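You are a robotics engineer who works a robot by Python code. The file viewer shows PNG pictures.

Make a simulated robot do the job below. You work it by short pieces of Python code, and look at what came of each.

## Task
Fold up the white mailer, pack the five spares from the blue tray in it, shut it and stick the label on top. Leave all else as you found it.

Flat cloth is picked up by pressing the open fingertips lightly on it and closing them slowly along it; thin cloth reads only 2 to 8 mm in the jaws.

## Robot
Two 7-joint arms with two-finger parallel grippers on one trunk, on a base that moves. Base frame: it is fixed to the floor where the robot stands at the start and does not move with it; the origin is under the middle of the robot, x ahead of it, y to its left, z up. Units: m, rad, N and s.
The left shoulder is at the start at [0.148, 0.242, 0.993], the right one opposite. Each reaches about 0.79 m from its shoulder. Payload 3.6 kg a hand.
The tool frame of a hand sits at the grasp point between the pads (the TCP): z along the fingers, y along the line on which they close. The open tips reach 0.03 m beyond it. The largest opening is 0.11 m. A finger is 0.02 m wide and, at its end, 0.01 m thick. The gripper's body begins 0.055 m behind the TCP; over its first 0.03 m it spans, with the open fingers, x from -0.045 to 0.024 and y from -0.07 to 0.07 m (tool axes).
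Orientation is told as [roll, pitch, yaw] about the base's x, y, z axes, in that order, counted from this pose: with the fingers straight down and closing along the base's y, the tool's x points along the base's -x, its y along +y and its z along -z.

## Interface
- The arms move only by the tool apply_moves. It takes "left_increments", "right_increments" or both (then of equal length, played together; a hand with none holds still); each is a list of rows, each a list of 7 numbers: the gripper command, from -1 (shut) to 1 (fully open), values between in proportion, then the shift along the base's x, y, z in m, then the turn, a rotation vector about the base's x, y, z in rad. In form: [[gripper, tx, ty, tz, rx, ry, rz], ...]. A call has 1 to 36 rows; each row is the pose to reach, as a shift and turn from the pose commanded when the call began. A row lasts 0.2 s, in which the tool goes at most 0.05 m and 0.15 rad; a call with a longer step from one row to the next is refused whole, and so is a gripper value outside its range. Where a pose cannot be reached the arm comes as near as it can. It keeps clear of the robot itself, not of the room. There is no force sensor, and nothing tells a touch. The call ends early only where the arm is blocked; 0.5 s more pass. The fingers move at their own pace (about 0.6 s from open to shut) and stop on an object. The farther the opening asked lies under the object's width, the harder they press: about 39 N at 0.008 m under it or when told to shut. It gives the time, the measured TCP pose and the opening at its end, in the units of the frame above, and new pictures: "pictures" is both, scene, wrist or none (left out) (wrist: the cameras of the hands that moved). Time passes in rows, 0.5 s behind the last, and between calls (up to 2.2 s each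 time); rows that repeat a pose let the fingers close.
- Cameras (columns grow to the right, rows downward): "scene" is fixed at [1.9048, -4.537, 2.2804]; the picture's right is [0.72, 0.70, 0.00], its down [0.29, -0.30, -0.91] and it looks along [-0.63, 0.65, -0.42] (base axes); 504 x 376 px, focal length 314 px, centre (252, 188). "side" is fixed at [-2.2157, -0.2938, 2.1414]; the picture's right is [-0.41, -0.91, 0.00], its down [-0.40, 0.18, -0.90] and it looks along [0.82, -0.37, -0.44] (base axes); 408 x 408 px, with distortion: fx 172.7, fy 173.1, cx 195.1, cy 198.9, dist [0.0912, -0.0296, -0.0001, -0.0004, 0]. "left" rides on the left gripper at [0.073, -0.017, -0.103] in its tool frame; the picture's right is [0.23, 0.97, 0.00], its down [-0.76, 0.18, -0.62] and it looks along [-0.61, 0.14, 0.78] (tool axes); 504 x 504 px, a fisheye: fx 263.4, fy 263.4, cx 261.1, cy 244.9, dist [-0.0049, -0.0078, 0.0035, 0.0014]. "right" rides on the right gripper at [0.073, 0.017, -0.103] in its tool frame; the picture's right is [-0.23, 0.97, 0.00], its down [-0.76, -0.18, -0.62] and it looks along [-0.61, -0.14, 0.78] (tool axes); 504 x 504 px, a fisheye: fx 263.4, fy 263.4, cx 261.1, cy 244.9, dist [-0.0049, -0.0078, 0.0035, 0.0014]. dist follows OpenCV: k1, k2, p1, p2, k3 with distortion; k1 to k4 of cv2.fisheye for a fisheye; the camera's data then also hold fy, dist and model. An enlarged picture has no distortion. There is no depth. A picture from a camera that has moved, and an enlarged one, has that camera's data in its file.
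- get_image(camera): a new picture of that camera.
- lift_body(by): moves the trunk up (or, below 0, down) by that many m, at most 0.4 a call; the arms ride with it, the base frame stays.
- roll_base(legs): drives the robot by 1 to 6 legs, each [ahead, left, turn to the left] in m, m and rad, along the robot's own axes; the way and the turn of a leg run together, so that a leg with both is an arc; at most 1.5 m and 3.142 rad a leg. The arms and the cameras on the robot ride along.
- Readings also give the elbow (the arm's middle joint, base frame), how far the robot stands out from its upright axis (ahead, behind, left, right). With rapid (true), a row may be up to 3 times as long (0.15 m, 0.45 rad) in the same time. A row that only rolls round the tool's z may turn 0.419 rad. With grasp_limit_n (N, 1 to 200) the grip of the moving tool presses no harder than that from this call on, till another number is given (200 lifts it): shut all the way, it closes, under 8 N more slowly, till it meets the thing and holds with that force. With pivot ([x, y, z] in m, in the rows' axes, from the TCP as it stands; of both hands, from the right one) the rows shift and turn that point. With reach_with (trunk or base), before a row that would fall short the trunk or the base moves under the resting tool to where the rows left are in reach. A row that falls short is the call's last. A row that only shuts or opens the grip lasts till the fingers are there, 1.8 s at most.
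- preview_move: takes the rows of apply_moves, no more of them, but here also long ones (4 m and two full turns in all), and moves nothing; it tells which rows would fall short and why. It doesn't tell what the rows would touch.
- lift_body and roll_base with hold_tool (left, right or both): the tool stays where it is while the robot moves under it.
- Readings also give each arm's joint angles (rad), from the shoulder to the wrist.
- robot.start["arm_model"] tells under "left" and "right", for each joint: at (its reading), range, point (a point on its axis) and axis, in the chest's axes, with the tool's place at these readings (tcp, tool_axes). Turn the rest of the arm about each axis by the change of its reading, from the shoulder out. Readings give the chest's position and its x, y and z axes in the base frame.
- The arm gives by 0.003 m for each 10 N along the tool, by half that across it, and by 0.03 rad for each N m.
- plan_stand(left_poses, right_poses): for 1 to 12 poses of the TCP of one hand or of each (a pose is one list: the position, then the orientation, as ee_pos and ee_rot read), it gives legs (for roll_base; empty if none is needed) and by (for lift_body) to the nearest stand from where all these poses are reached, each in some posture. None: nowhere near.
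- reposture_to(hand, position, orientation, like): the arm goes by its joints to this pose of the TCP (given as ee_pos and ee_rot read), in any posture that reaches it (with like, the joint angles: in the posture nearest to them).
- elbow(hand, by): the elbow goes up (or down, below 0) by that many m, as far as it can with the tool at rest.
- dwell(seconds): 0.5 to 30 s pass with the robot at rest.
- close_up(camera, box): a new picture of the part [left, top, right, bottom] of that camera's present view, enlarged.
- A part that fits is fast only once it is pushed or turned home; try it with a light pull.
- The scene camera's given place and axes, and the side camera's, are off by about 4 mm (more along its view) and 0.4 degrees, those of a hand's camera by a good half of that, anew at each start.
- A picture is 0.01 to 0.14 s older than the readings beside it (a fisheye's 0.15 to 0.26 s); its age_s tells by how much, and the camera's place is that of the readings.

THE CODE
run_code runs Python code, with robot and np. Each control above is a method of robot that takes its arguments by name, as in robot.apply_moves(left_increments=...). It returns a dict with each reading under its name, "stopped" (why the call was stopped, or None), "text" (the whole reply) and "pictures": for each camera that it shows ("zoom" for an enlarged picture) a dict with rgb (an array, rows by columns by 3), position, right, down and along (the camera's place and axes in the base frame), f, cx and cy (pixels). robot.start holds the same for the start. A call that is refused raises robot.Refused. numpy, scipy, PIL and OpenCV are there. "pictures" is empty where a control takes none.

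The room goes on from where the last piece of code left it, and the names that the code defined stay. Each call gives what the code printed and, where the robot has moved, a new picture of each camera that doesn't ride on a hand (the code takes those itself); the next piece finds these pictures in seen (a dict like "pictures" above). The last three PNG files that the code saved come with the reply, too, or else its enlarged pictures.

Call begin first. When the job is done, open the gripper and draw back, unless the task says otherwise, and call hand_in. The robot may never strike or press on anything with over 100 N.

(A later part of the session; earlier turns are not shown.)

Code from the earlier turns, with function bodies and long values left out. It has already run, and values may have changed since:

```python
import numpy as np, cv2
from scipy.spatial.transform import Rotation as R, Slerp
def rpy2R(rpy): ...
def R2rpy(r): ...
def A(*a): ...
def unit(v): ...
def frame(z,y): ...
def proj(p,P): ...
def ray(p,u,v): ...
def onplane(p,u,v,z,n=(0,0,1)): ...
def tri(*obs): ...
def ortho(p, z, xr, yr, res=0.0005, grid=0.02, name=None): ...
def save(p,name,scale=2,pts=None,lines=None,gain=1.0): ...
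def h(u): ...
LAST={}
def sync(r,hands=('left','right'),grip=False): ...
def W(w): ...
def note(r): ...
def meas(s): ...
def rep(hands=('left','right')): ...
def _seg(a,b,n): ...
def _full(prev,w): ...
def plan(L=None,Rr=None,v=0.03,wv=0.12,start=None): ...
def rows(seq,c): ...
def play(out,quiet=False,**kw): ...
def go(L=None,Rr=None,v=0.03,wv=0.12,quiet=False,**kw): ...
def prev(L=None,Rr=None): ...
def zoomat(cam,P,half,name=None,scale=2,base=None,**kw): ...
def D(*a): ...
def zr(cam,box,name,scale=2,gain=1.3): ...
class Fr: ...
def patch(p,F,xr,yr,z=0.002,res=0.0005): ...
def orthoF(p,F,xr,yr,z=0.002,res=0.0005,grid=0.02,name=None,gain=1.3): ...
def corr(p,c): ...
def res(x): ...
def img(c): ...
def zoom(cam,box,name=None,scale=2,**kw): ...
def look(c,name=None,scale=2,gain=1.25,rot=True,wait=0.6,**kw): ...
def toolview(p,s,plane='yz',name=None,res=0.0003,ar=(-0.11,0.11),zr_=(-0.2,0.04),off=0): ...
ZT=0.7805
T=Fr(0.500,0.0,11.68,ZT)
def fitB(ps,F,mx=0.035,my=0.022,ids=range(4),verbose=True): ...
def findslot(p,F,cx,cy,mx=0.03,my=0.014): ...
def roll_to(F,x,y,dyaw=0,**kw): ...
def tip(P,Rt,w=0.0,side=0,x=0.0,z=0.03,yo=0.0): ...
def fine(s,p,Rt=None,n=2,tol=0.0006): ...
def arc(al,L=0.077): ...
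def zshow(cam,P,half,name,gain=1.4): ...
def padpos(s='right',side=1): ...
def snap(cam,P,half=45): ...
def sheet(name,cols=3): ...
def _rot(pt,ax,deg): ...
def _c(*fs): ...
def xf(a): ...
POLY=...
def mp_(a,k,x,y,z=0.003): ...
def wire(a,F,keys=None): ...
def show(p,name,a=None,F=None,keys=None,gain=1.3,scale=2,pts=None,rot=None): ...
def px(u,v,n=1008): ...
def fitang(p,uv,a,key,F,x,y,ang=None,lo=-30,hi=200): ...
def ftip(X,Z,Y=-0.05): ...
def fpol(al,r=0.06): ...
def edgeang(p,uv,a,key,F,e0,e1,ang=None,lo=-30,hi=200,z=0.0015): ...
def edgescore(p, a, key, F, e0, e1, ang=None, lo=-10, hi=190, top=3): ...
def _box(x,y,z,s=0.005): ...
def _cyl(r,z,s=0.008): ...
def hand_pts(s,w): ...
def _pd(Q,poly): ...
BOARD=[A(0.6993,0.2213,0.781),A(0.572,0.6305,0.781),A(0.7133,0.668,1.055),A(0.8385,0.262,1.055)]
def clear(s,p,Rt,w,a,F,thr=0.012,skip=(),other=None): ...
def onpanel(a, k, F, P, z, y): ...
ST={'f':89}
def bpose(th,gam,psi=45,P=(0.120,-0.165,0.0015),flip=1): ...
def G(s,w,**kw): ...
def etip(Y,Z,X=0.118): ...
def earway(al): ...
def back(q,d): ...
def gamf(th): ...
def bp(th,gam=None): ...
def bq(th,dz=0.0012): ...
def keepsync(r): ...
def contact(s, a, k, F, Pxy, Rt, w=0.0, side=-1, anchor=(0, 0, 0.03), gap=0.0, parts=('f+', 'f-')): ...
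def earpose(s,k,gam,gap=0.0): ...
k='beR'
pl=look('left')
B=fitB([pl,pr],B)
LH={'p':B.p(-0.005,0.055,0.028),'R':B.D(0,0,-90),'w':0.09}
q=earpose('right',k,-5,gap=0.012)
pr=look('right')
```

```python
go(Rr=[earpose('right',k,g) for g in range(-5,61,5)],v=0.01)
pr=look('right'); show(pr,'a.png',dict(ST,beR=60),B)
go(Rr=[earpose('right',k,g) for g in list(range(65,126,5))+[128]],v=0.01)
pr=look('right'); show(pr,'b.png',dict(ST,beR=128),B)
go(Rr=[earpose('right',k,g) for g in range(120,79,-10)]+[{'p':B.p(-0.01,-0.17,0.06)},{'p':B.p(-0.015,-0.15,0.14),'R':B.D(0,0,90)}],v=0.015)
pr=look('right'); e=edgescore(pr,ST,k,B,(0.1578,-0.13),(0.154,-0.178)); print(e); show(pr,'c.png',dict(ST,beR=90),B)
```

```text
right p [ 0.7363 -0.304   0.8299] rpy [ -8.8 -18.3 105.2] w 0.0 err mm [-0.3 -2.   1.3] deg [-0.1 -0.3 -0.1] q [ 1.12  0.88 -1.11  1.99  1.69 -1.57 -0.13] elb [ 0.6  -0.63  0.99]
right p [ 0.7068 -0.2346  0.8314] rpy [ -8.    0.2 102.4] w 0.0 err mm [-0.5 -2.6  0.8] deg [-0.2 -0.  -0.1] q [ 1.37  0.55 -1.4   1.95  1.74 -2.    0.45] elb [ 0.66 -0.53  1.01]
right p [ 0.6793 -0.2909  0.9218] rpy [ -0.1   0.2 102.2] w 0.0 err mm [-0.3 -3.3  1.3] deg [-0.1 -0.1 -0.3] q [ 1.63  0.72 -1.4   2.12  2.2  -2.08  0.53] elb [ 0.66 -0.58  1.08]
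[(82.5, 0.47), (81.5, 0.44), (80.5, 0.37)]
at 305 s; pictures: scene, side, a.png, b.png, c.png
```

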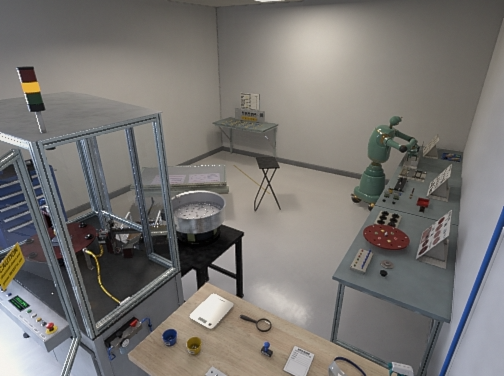

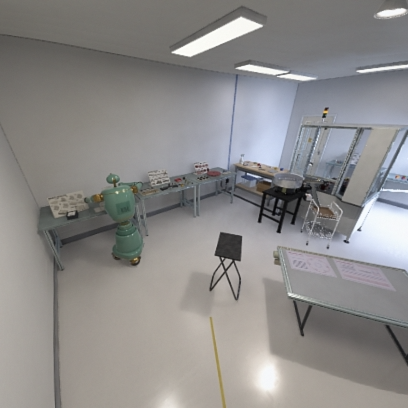

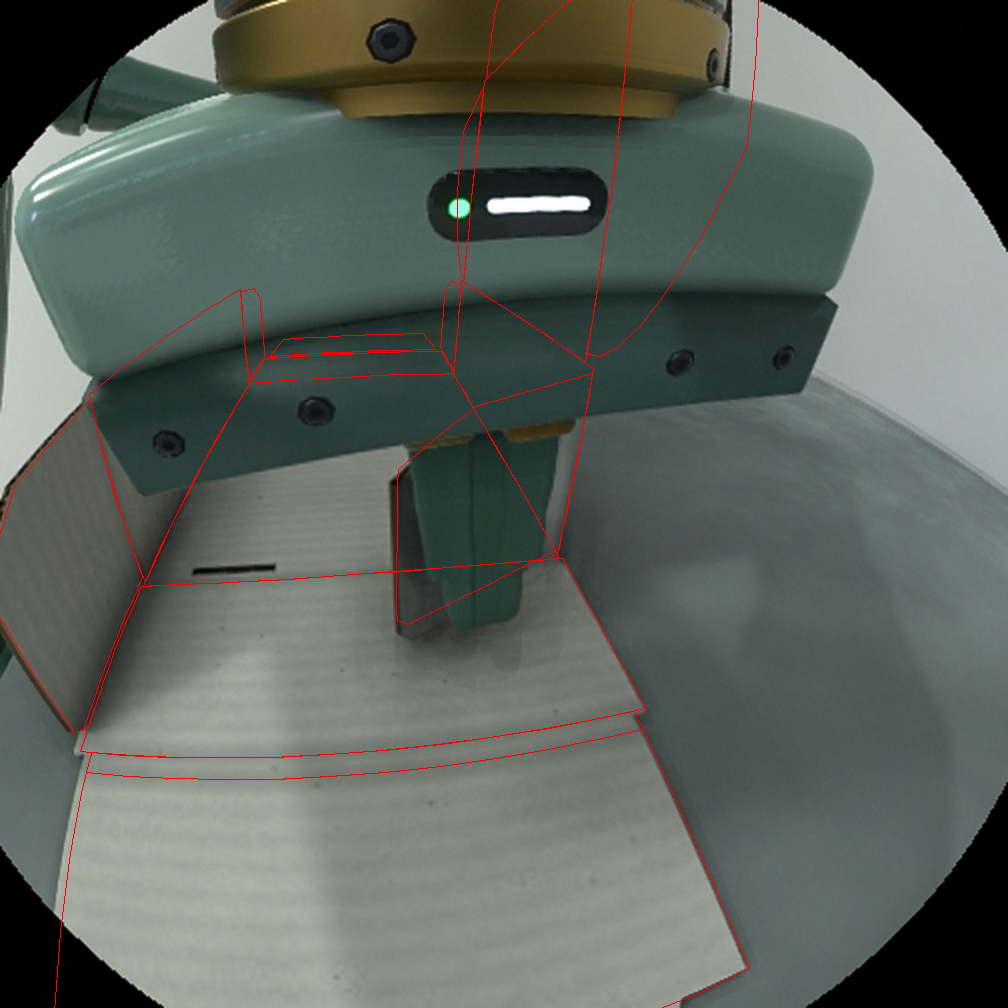

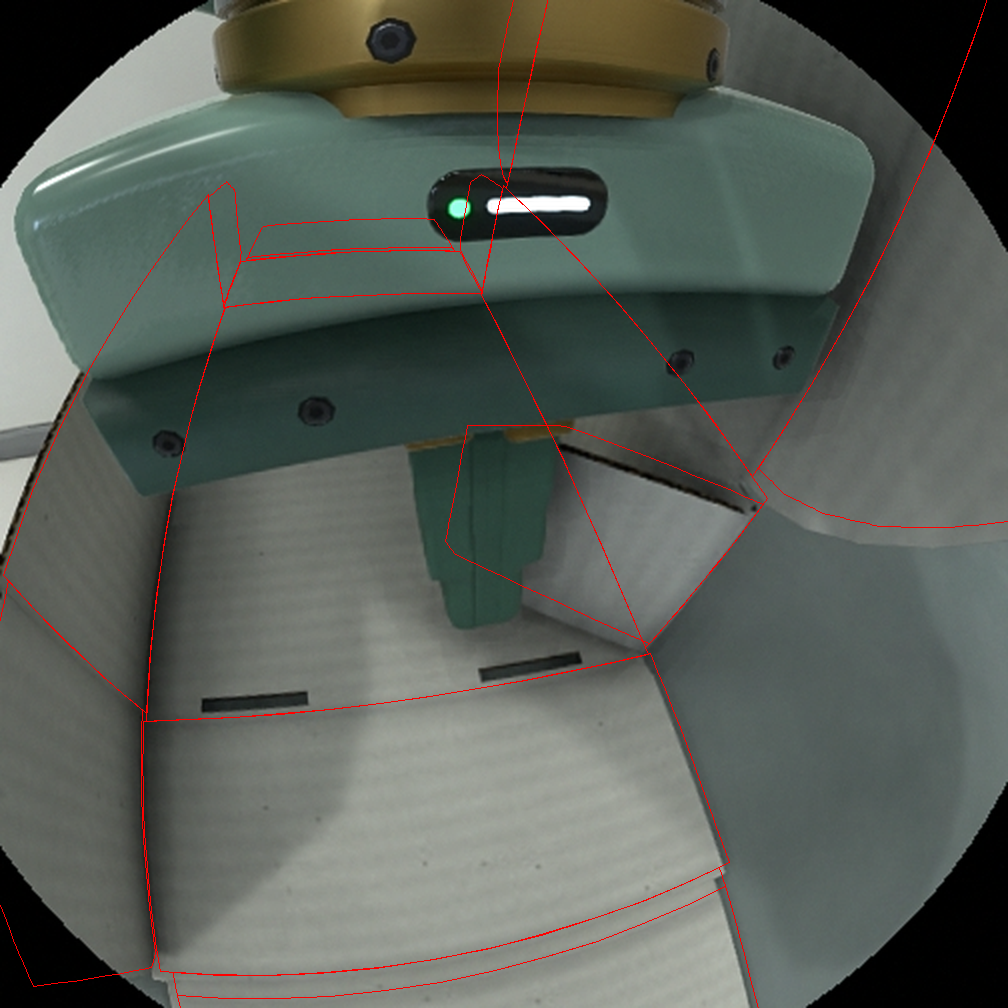

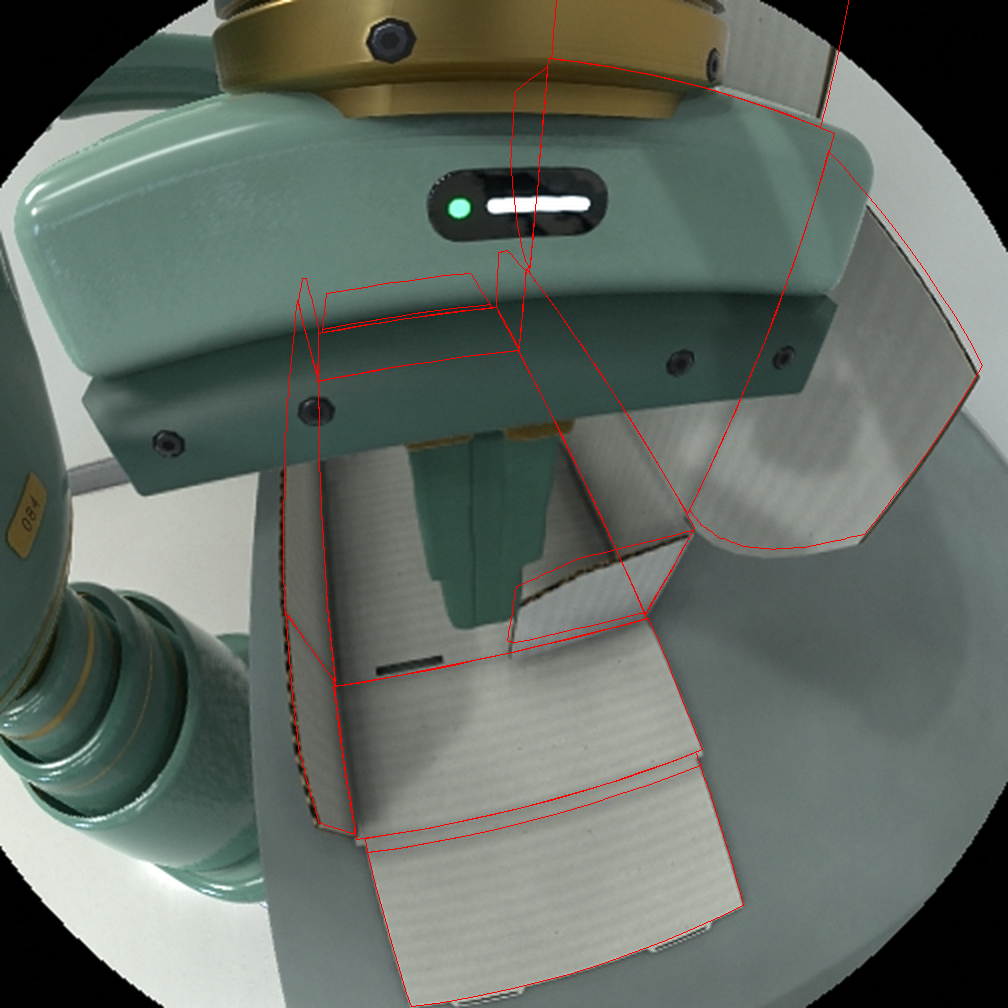

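```python
ST.update(b=89,beR=84)
go(Rr=[{'p':B.p(-0.0,-0.165,0.13)},dict(earpose('right',k,76),v=0.02)]+[earpose('right',k,g) for g in list(range(85,131,5))+[134]]+[{'n':2}]+[earpose('right',k,g) for g in range(125,79,-10)]+[{'p':B.p(-0.01,-0.17,0.06)},{'p':B.p(-0.015,-0.17,0.13),'R':B.D(0,0,90),'v':0.025}],v=0.012,quiet=True)
ST['beR']=89; k='feR'
q=earpose('right',k,0,gap=0.012)
go(Rr=[dict(q,p=q['p']+A(0,0,0.085)),q],v=0.025)
go(Rr=[earpose('right',k,g) for g in list(range(0,131,5))+[133]]+[{'n':2}],v=0.012)
go(Rr=[earpose('right',k,g) for g in range(125,74,-10)]+[{'p':B.p(-0.02,-0.17,0.06)},{'p':B.p(-0.015,-0.12,0.16),'R':B.D(0,0,90),'g':1,'v':0.025}][:1]+[{'p':B.p(-0.015,-0.17,0.14)},{'p':B.p(-0.015,-0.08,0.16),'w':0.08}],v=0.015)
pr=look('right'); ST['feR']=89
print(edgescore(pr,ST,'beR',B,(0.1578,-0.13),(0.154,-0.178)),edgescore(pr,ST,'feR',B,(-0.1578,-0.13),(-0.154,-0.178))); show(pr,'a.png',ST,B)
zshow('right',B.p(0,-0.125,0.04),110,'b.png');
```

```text
right p [ 0.5901 -0.3448  0.8306] rpy [  0.2  -0.2 102.4] w 0.0 err mm [-1.2 -3.9  2.1] deg [ 0.1  0.2 -0. ] q [ 1.28  0.91 -1.44  2.44  1.82 -2.    0.6 ] elb [ 0.61 -0.63  1.01]
right p [ 0.6555 -0.2428  0.8304] rpy [  0.2  -0.1 102.4] w 0.0 err mm [-0.3 -2.1  0.4] deg [ 0.   0.2 -0. ] q [ 1.38  0.56 -1.44  2.04  1.9  -2.02  0.55] elb [ 0.66 -0.53  1.01]
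right p [ 0.6666 -0.2206  0.9415] rpy [  0.1   0.3 102.4] w 0.0799 err mm [ 2.1 -1.4  1. ] deg [-0.3 -0.  -0.1] q [ 1.69  0.49 -1.42  2.    2.26 -2.11  0.66] elb [ 0.68 -0.51  1.09]
[(64.25, 0.04), (63.75, 0.04), (72.5, 0.03)] [(164.75, -0.07), (163.5, -0.07), (-6.75, -0.07)]
at 326 s; pictures: scene, side, a.png, b.png
```

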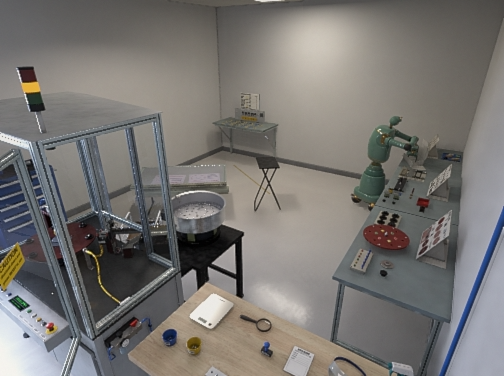

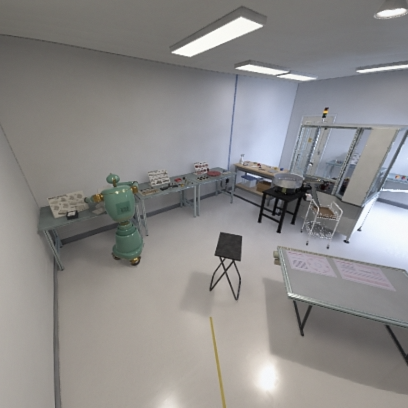

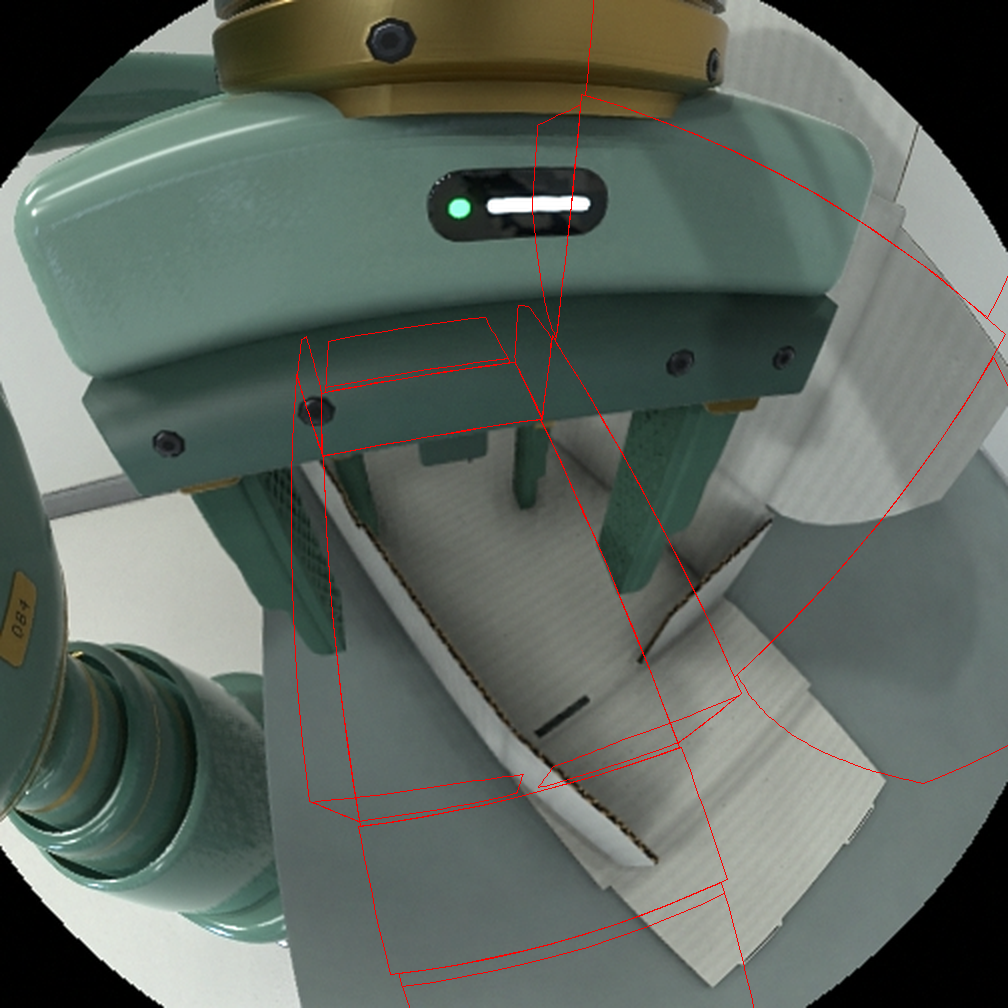

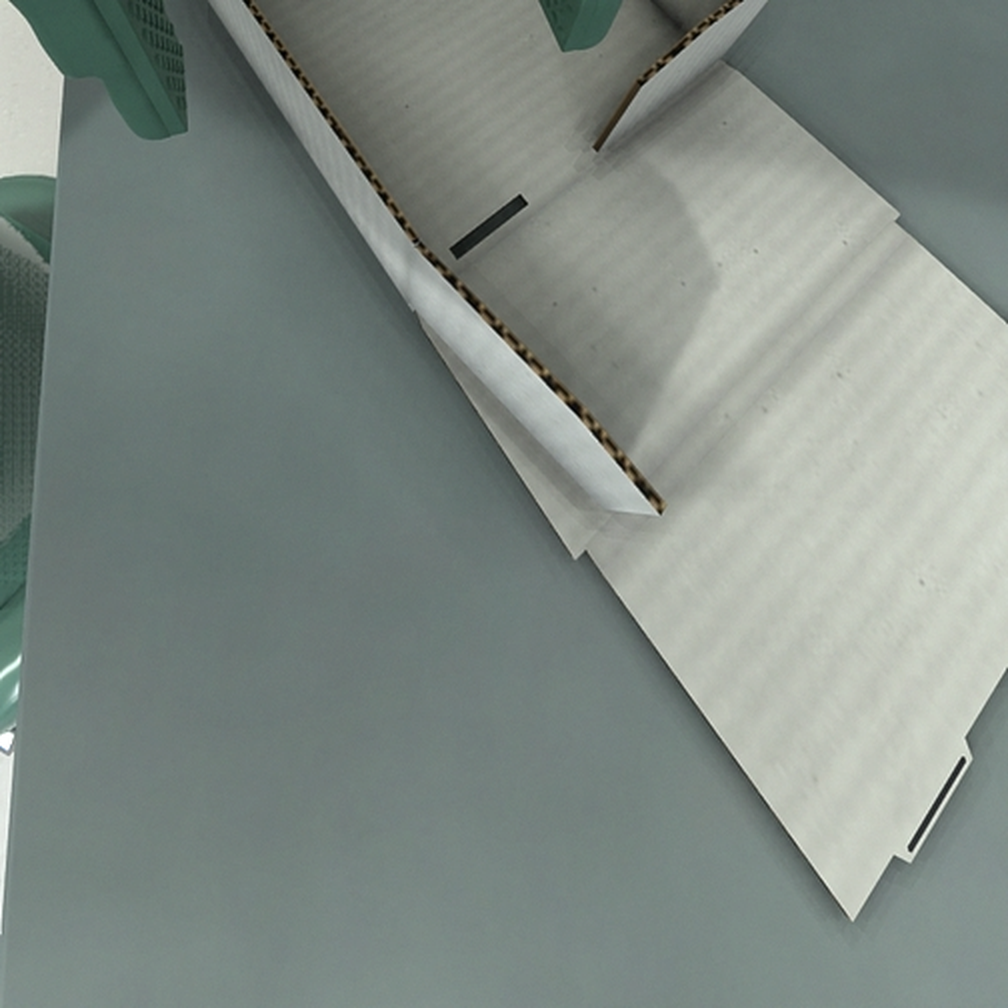

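```python
pl=img('left'); show(pl,'a.png')
s1=onplane(pr,*px(563,716),ZT+0.002); print(B.inv(s1))
c1=onplane(pr,*px(712,987),ZT+0.003); c2=onplane(pr,*px(885,778),ZT+0.003); print(B.inv(c1),B.inv(c2))
def fr2(P1,q1,P2,q2):
    th=np.arctan2(*(P2-P1)[1::-1])-np.arctan2(q2[1]-q1[1],q2[0]-q1[0]); Rz=R.from_euler('z',th)
    o=(P1+P2)/2-Rz.apply([(q1[0]+q2[0])/2,(q1[1]+q2[1])/2,0]); return Fr(o[0],o[1],(np.degrees(th)+180)%360-180,ZT)
Bold=B
B=fr2(s1,(-0.044,-0.1214),c2,(0.077,-0.288)); print(B)
B=fitB([pl,pr],B); ST['feR']=14
print(clear('left',*meas('left'),0.09,ST,B,thr=0.02),clear('right',*meas('right'),0.08,ST,B,thr=0.03))
show(pr,'b.png',ST,B); zoom('scene',[385,120,455,172.5],'c.png');
```

```text
[ 0.0288 -0.0928  0.002 ]
[ 0.0591 -0.2588  0.003 ] [ 0.2026 -0.2     0.003 ]
Fr(0.6760,-0.0971,34.82,0.7805)
fit Fr(0.6741,-0.0959,34.37,0.7805) n 2 res mm 1.0 shift mm [-0.8  2.1  0. ] dyaw -0.44
['body-f 8', 'f+-base 0', 'f+-table 3', 'f--base 0', 'f--f 6', 'f--table 3'] []
at 326 s; pictures: a.png, b.png, c.png
```

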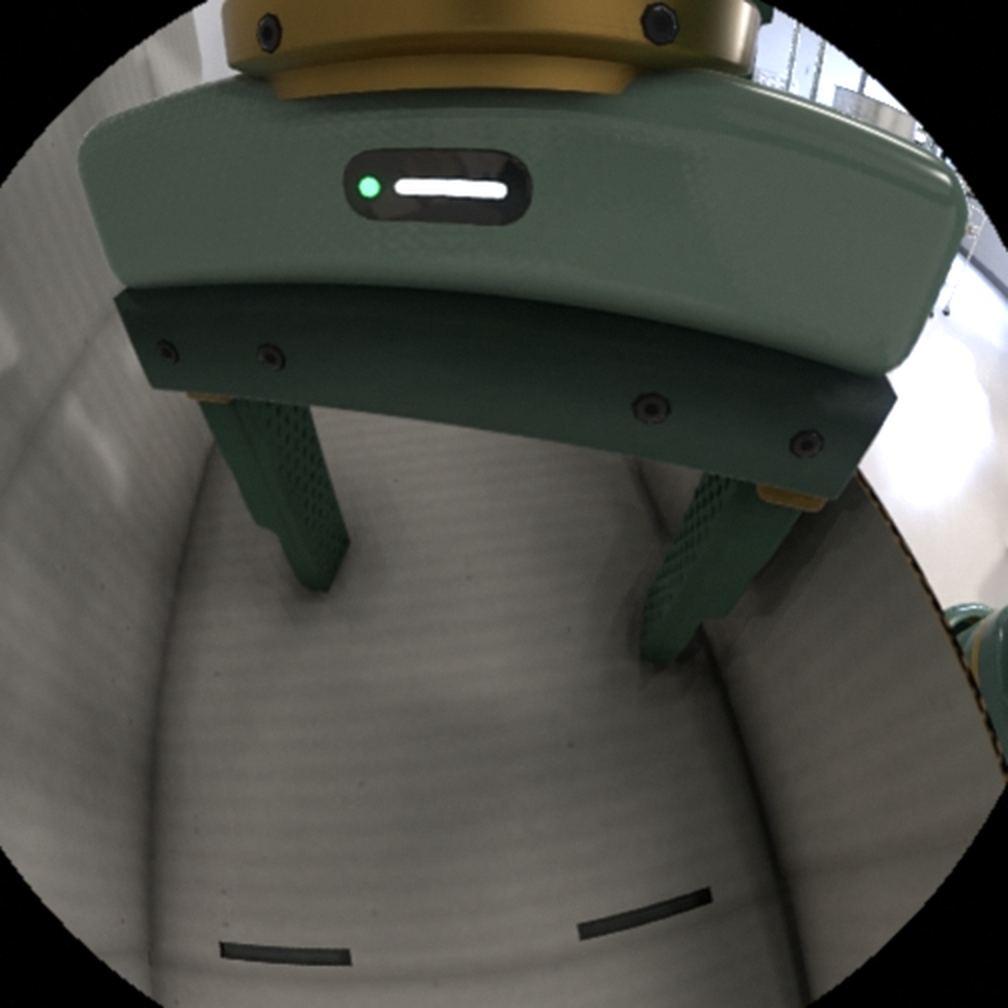

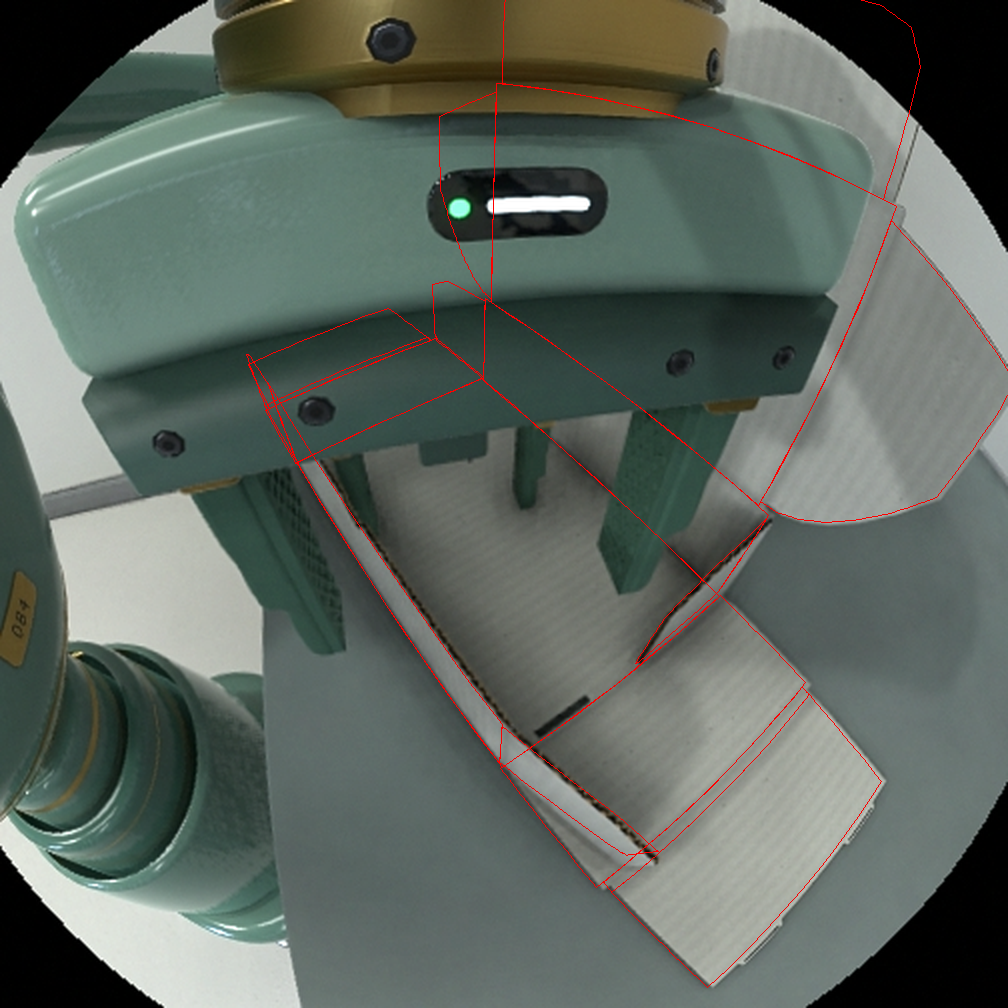

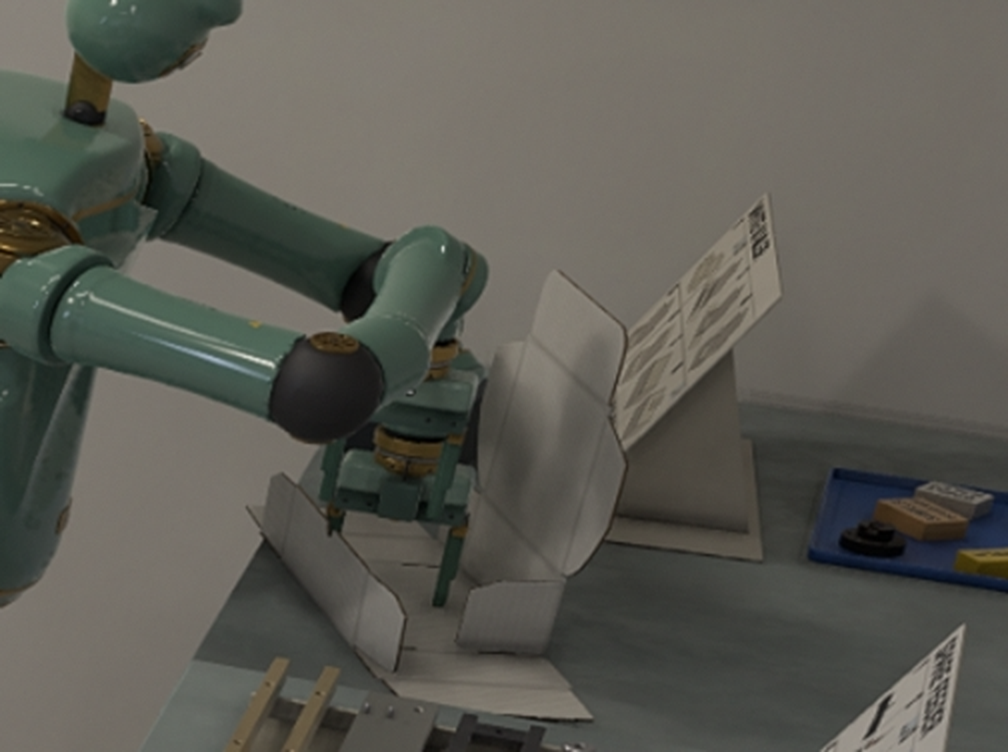

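```python
go(Rr={'p':T.p(0.05,-0.36,0.17),'R':T.D(0,0,90),'g':-1})
go(L=[{'w':0.07,'d':[0,0,0.006],'n':3},{'d':[0,0,0.095]}])
go(L={'p':B.p(-0.083,0.025,0.125),'R':B.D(0,0,-90),'w':0.04})
pl=look('left'); B=fitB([pl],B); show(pl,'a.png',ST,B)
c=T.p(0.135,-0.175,0); BN=Fr(c[0],c[1],11.68,ZT)
prev(L=[{'p':B.p(-0.083,0.025,0.042)},{'p':BN.p(-0.083,0.025,0.042),'R':BN.D(0,0,-90)}])
```

```text
right p [ 0.6215 -0.3453  0.9534] rpy [ -0.3  -0.2 101.6] w 0.0001 err mm [-0.3 -2.9  2.9] deg [ 0.2 -0.2 -0. ] q [ 1.69  0.93 -1.37  2.4   2.33 -2.09  0.64] elb [ 0.63 -0.63  1.1 ]
left p [ 0.6443 -0.0867  0.9095] rpy [  0.1   0.1 -77.3] w 0.0701 err mm [-0.7 -1.5  0. ] deg [ 0.1 -0.   0.2] q [ 1.64  0.41 -1.46  1.92  2.15 -2.05  0.61] elb [0.53 0.18 1.08]
left p [ 0.5899 -0.1209  0.9053] rpy [ -0.1   0.  -55.3] w 0.0401 err mm [-1.6  1.2 -0.2] deg [-0.   0.   0.3] q [ 1.72  0.35 -1.58  2.08  2.12 -1.91  1.15] elb [0.54 0.16 1.1 ]
fit Fr(0.6748,-0.0977,33.70,0.7805) n 3 res mm 1.0 shift mm [-0.5 -1.9  0. ] dyaw -0.68
every row is in reach
at 331 s; pictures: scene, side, a.png
```

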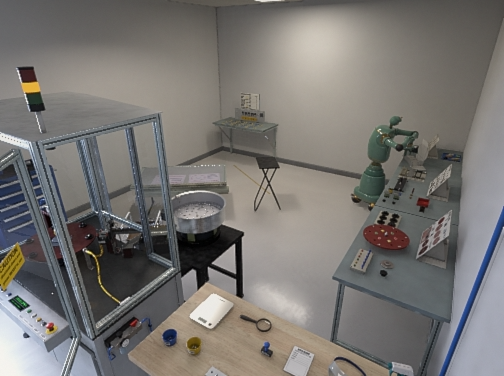

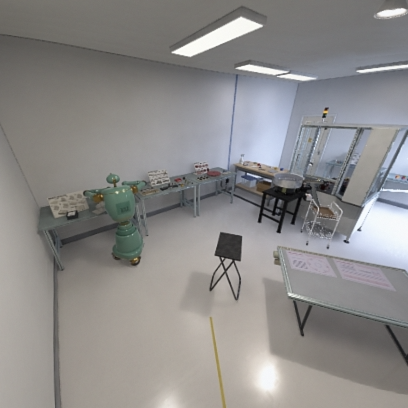

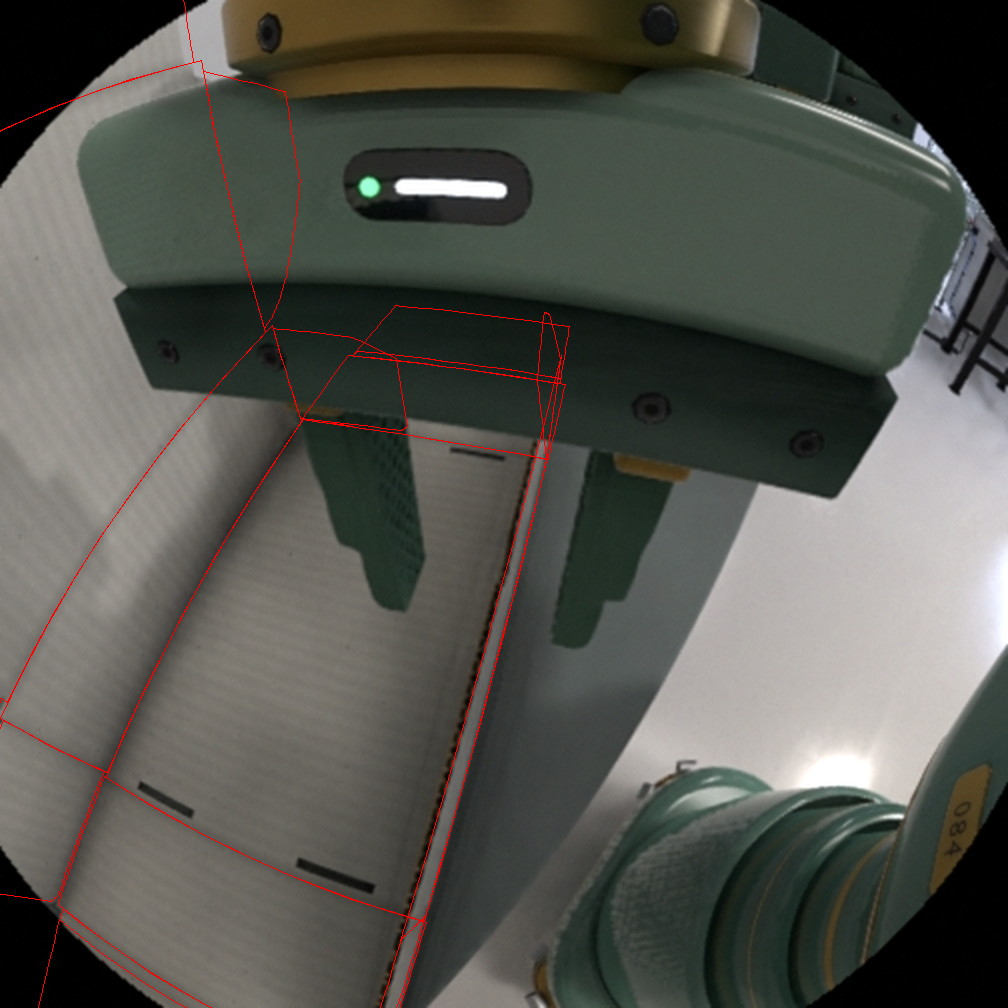

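```python
def fpinch(s,F,Y,ang=89,zt=0.012):
    return onpanel({'f':ang},'f',F,(-0.083-zt+0.0015,Y,0.0015),(1,0,0),(0,0,1 if s=='left' else -1))
q=fpinch('left',B,0.025); print(np.degrees(R2rpy(B.Rz.inv()*q['R'])))
go(L=[q,{'g':-1,'n':4},{'n':2}],v=0.02)
go(L=fpinch('left',BN,0.025,87),v=0.008,wv=0.04)
B=BN; pl=look('left'); pr=img('right'); B=fitB([pl,pr],B); ST['f']=87
show(pr,'a.png',ST,B)
```

```text
[  1.   0. -90.]
left p [ 0.5911 -0.1251  0.8218] rpy [  1.1   0.  -56. ] w 0.0027 err mm [-0.2 -1.8 -0.7] deg [ 0.  -0.1  0.3] q [ 1.51  0.33 -1.65  2.02  1.84 -1.87  1.1 ] elb [0.53 0.16 1.03]
left p [ 0.5797 -0.1376  0.8225] rpy [  2.7  -0.1 -78. ] w 0.0027 err mm [ 0.5 -0.8  0.1] deg [-0.1  0.3  0.3] q [ 1.48  0.3  -1.64  2.06  1.81 -1.93  0.81] elb [0.54 0.15 1.02]
too few slots 1
at 337 s; pictures: scene, side, a.png
```

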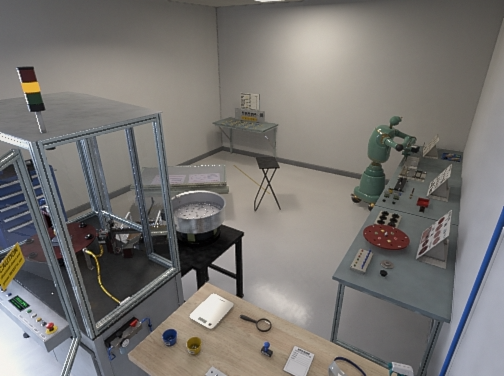

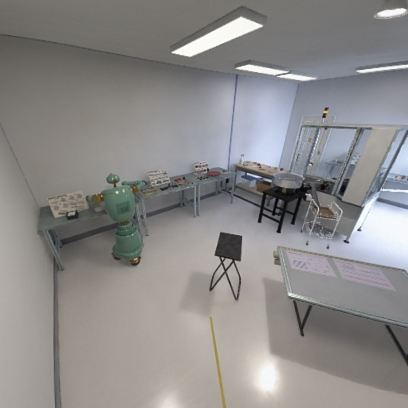

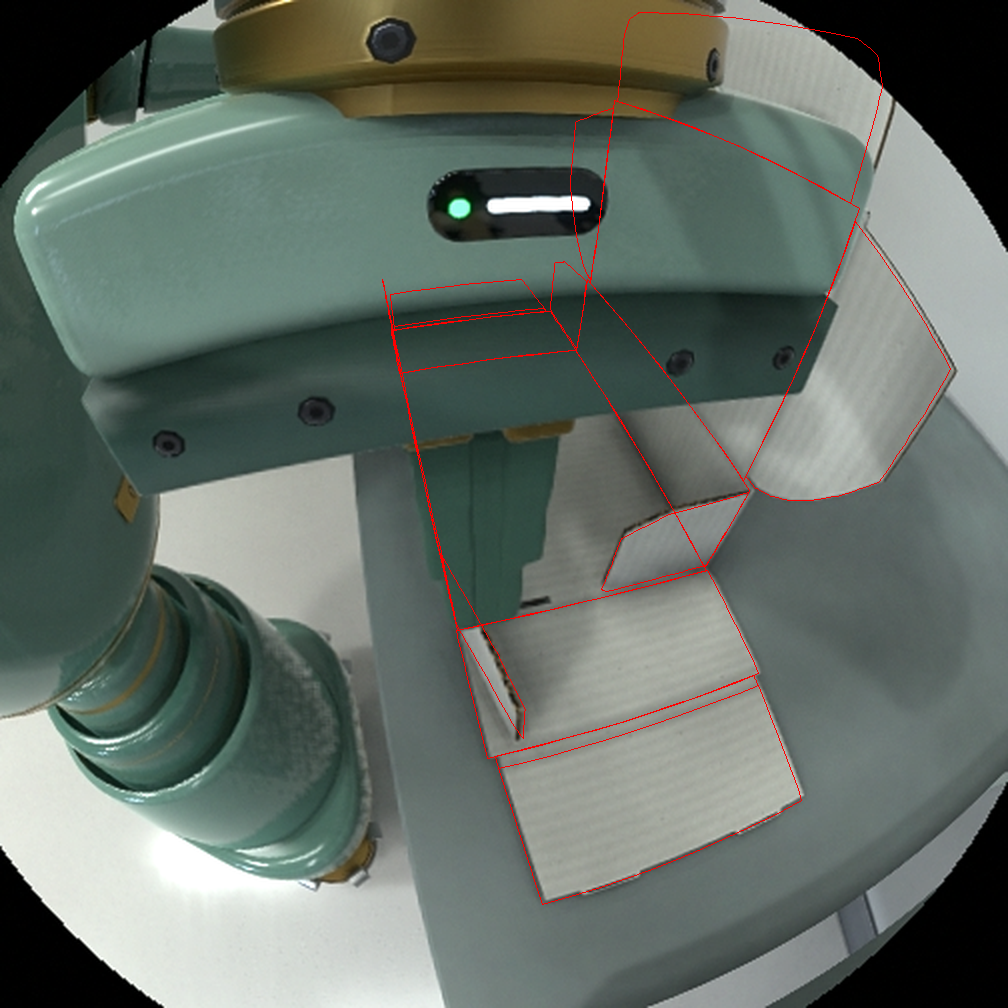

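```python
k='feR'
q=earpose('right',k,130); print(clear('right',q['p'],q['R'],0,dict(ST,feR=130),B,thr=0.012,skip=[('f',k)],other=(*meas('left'),0.003)))
q=earpose('right',k,14,gap=0.010)
go(Rr=[dict(q,p=q['p']+A(0,0,0.085)),q],v=0.025,quiet=True)
go(Rr=[earpose('right',k,g) for g in range(15,71,5)],v=0.012)
pr=look('right'); show(pr,'a.png',dict(ST,feR=70),B); rep(['left'])
```

```text
[]
right p [ 0.6659 -0.3109  0.8322] rpy [ -0.3   0.1 101.6] w 0.0001 err mm [ 0.2 -2.4  0.7] deg [ 0.  -0.3 -0. ] q [ 1.35  0.78 -1.4   2.15  1.88 -1.97  0.43] elb [ 0.64 -0.6   1.02]
left p [ 0.5798 -0.1372  0.8224] rpy [  2.8  -0.1 -78.1] w 0.0025 err mm [ 0.6 -0.4 -0. ] deg [-0.1  0.2  0.2] q [ 1.48  0.3  -1.64  2.06  1.81 -1.92  0.8 ] elb [0.53 0.15 1.02]
at 343 s; pictures: scene, side, a.png
```

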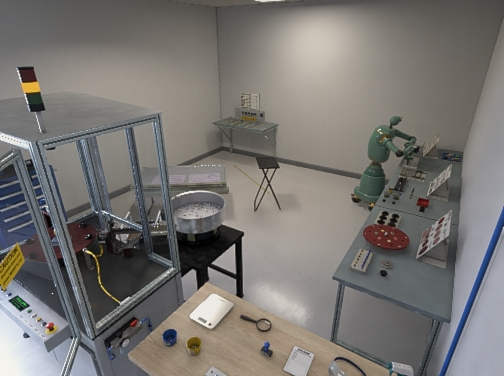

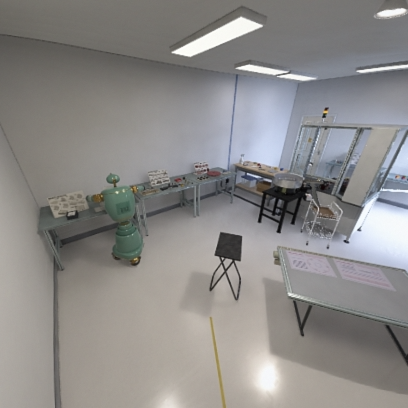

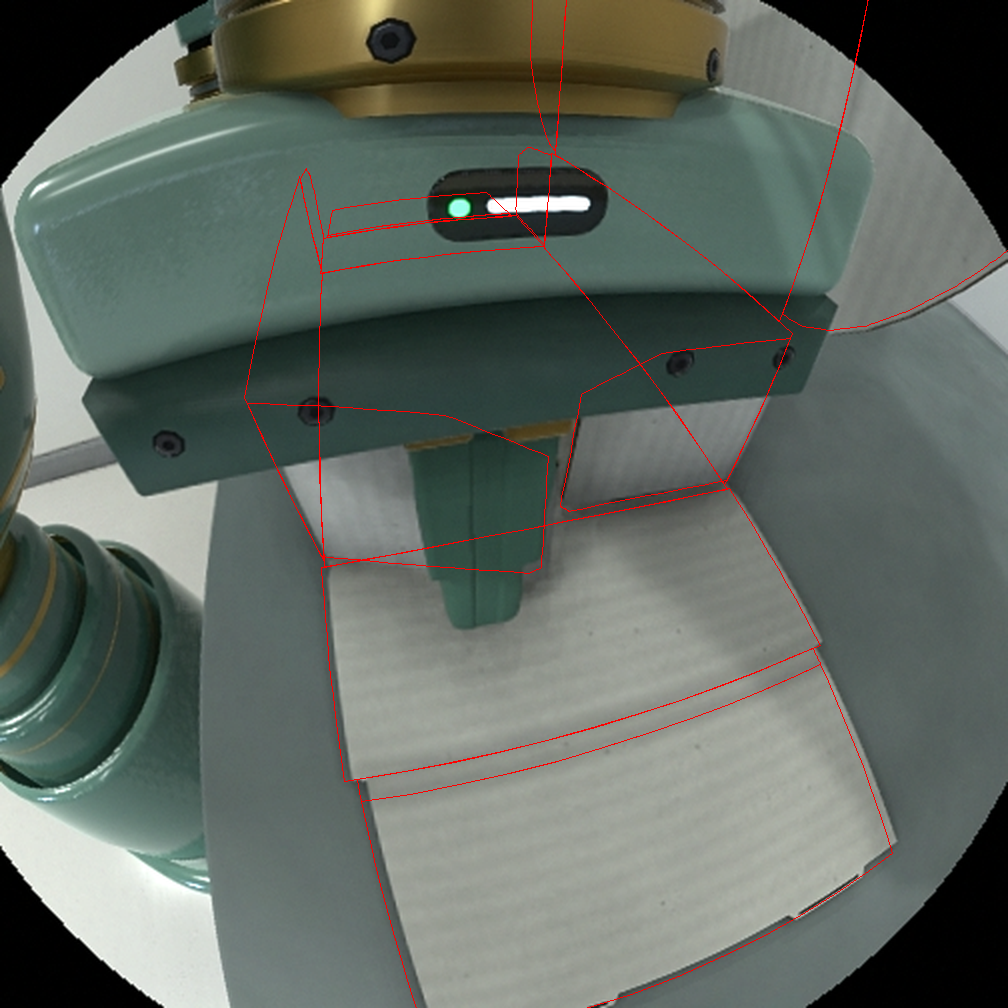

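```python
go(Rr=[earpose('right',k,g) for g in list(range(75,131,5))+[133]]+[{'n':2}],v=0.012)
go(Rr=[earpose('right',k,g) for g in range(125,74,-10)]+[{'p':B.p(-0.015,-0.17,0.14),'v':0.025},{'p':B.p(-0.015,-0.09,0.17),'w':0.11,'v':0.025}],v=0.015)
pr=look('right'); ST['feR']=89
def earangs(p,ks): 
    for k_ in ks:
        sg=1 if k_[-1]=='L' else -1; sx=-1 if k_[0]=='f' else 1
        print(k_,edgescore(p,ST,k_,B,(sx*0.1575,sg*0.135),(sx*0.154,sg*0.178),lo=50,hi=130,top=2))
B=fitB([pr,img('left')],B); earangs(pr,['feR','beR']); show(pr,'a.png',ST,B)
zshow('right',B.p(0,-0.125,0.04),110,'b.png');
```

```text
right p [ 0.6588 -0.2489  0.8323] rpy [ -0.2   0.1 101.6] w 0.0001 err mm [-0.1 -2.4  0.5] deg [-0.  -0.2 -0. ] q [ 1.4   0.58 -1.46  2.05  1.9  -1.99  0.55] elb [ 0.66 -0.54  1.02]
right p [ 0.6707 -0.237   0.9504] rpy [  0.2   0.2 101.6] w 0.1097 err mm [-0.5 -1.8 -0.1] deg [-0.3  0.1 -0. ] q [ 1.73  0.55 -1.43  2.02  2.29 -2.1   0.65] elb [ 0.68 -0.52  1.11]
too few slots 1
feR [(86.5, 0.62), (99.25, 0.05)]
beR [(88.75, 0.55), (100.5, 0.06)]
at 350 s; pictures: scene, side, a.png, b.png
```

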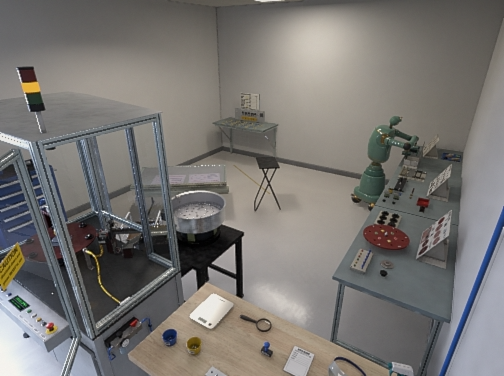

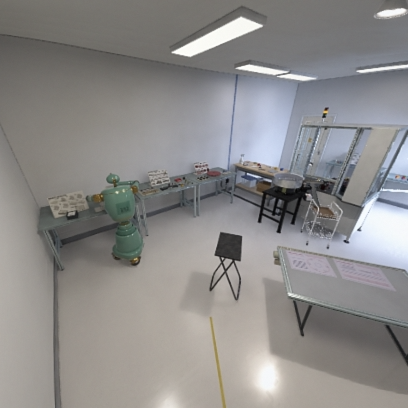

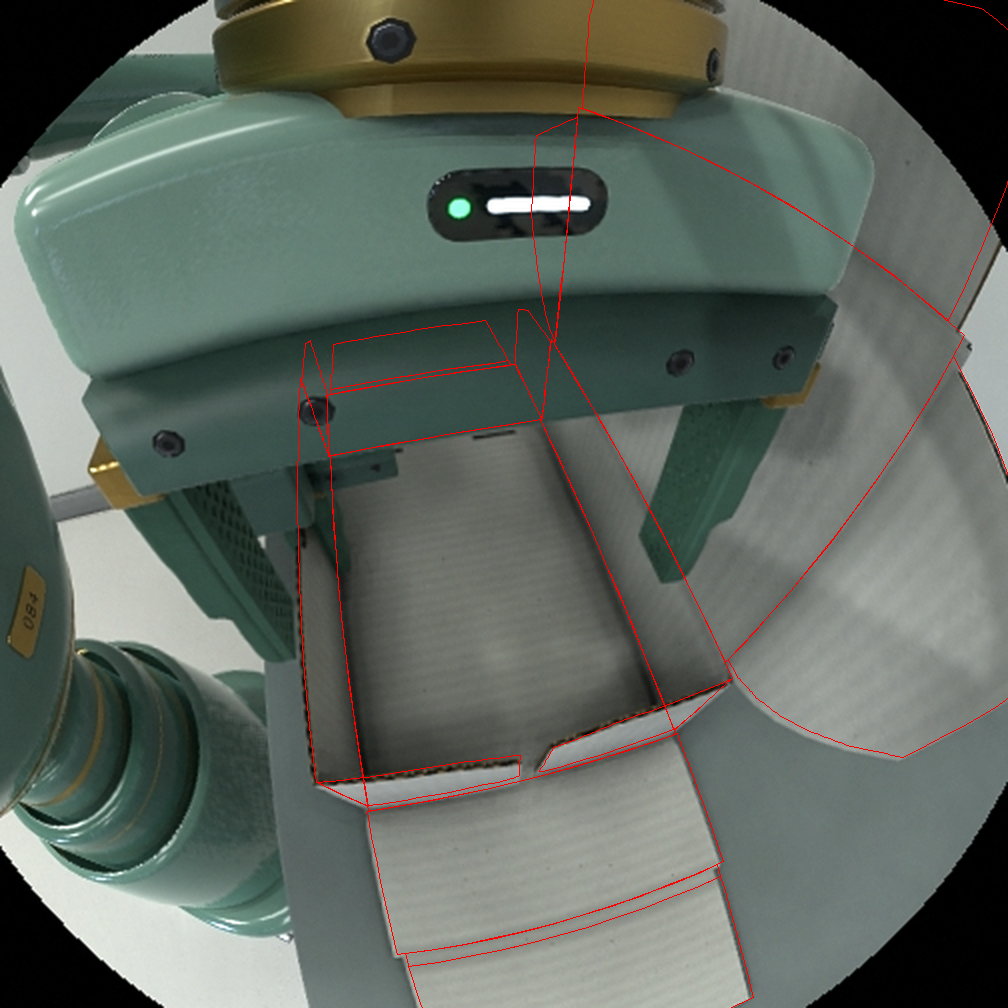

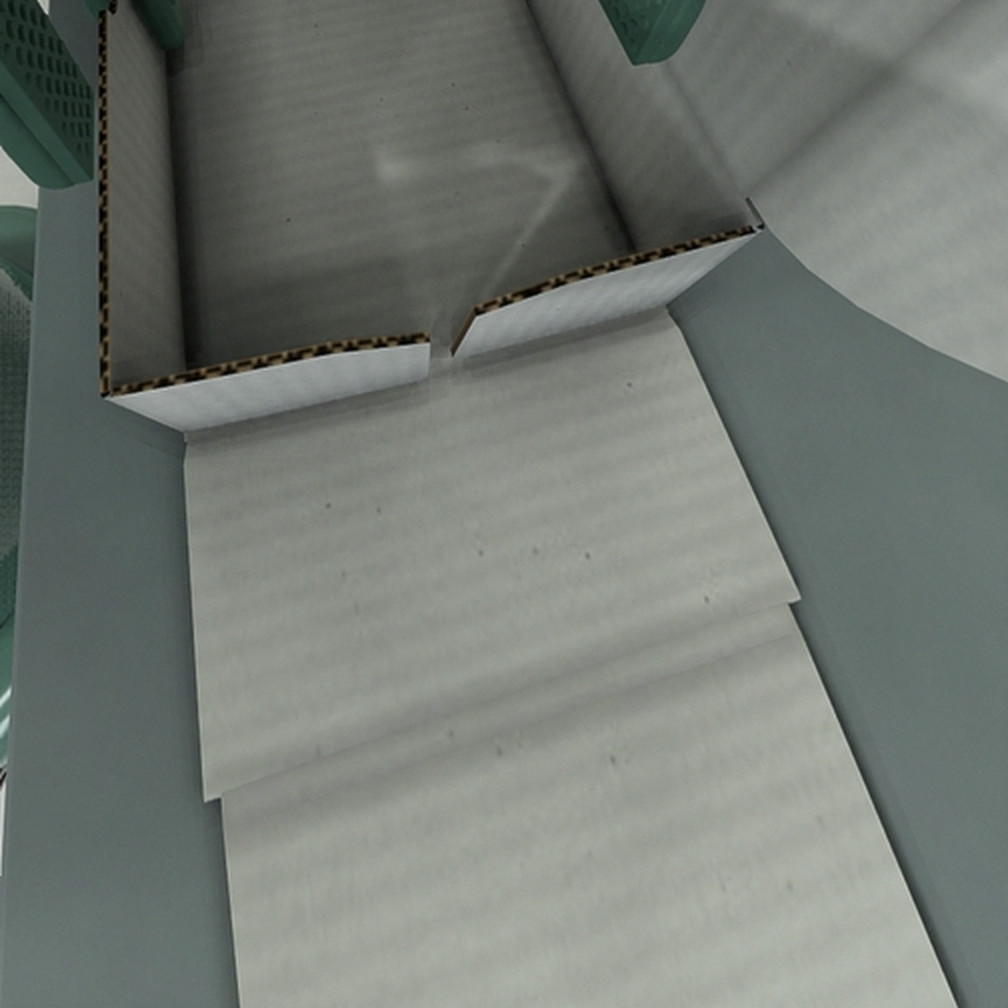

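```python
ST.update(feR=87,beR=89)
go(Rr={'p':B.p(-0.03,-0.15,0.17)},quiet=True)
c=T.p(0.135,-0.215,0); BN=Fr(c[0],c[1],11.68,ZT)
go(L=fpinch('left',BN,0.025,89),v=0.01); B=BN; ST['f']=89
go(L=[{'w':0.04,'n':3},{'d':[0,0,0.095]},{'p':B.p(-0.03,0.14,0.15)}])
go(Rr={'p':B.p(-0.083,-0.025,0.13),'R':B.D(0,0,90),'w':0.04})
pl=look('left'); pr=img('right'); B=fitB([pl,pr],B); show(pl,'a.png',ST,B)
q=fpinch('right',B,-0.025); print(np.degrees(R2rpy(B.Rz.inv()*q['R'])))
for k in('beL','feL'):
  for g in (-5,25,45,70,90,130):
    q2=earpose('left',k,g); print(k,g,clear('left',q2['p'],q2['R'],0,dict(ST,**{k:g}),B,thr=0.008,skip=[('f',k)],other=(q['p'],q['R'],0.003)))
q2=earpose('left','beL',0,gap=0.012); print(clear('left',q2['p']+B.v(0,0.05,0.05),q2['R'],0,ST,B),B.inv(BOARD))
```

```text
left p [ 0.5892 -0.1768  0.8224] rpy [  0.8   0.  -78.1] w 0.0025 err mm [ 0.5 -1.1 -0.1] deg [-0.   0.2  0.2] q [ 1.48  0.17 -1.63  1.93  1.85 -1.91  0.8 ] elb [0.55 0.11 1.02]
left p [ 0.6184 -0.0534  0.9299] rpy [  0.8  -0.2 -78.2] w 0.0395 err mm [ 0.4 -1.2 -0.6] deg [-0.3  0.1  0.1] q [ 1.7   0.55 -1.47  2.07  2.2  -2.02  0.6 ] elb [0.51 0.21 1.1 ]
right p [ 0.5979 -0.2268  0.9117] rpy [ -0.1   0.  101.7] w 0.0397 err mm [-1.6 -2.3  1.2] deg [ 0.  -0.1  0. ] q [ 1.67  0.48 -1.52  2.23  2.16 -2.01  0.86] elb [ 0.68 -0.5   1.09]
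fit Fr(0.6756,-0.1831,12.76,0.7805) n 3 res mm 1.9 shift mm [-0.1  0.1  0. ] dyaw 1.08
[-1.  0. 90.]
beL -5 []
beL 25 []
beL 45 []
beL 70 ['body-wL 6']
beL 90 []
beL 130 []
feL -5 []
feL 25 []
feL 45 []
feL 70 []
feL 90 []
feL 130 []
[] [[0.1124 0.3892 0.0005]
 [0.0787 0.8164 0.0005]
 [0.2248 0.8217 0.2745]
 [0.2572 0.3981 0.2745]]
at 358 s; pictures: scene, side, a.png
```

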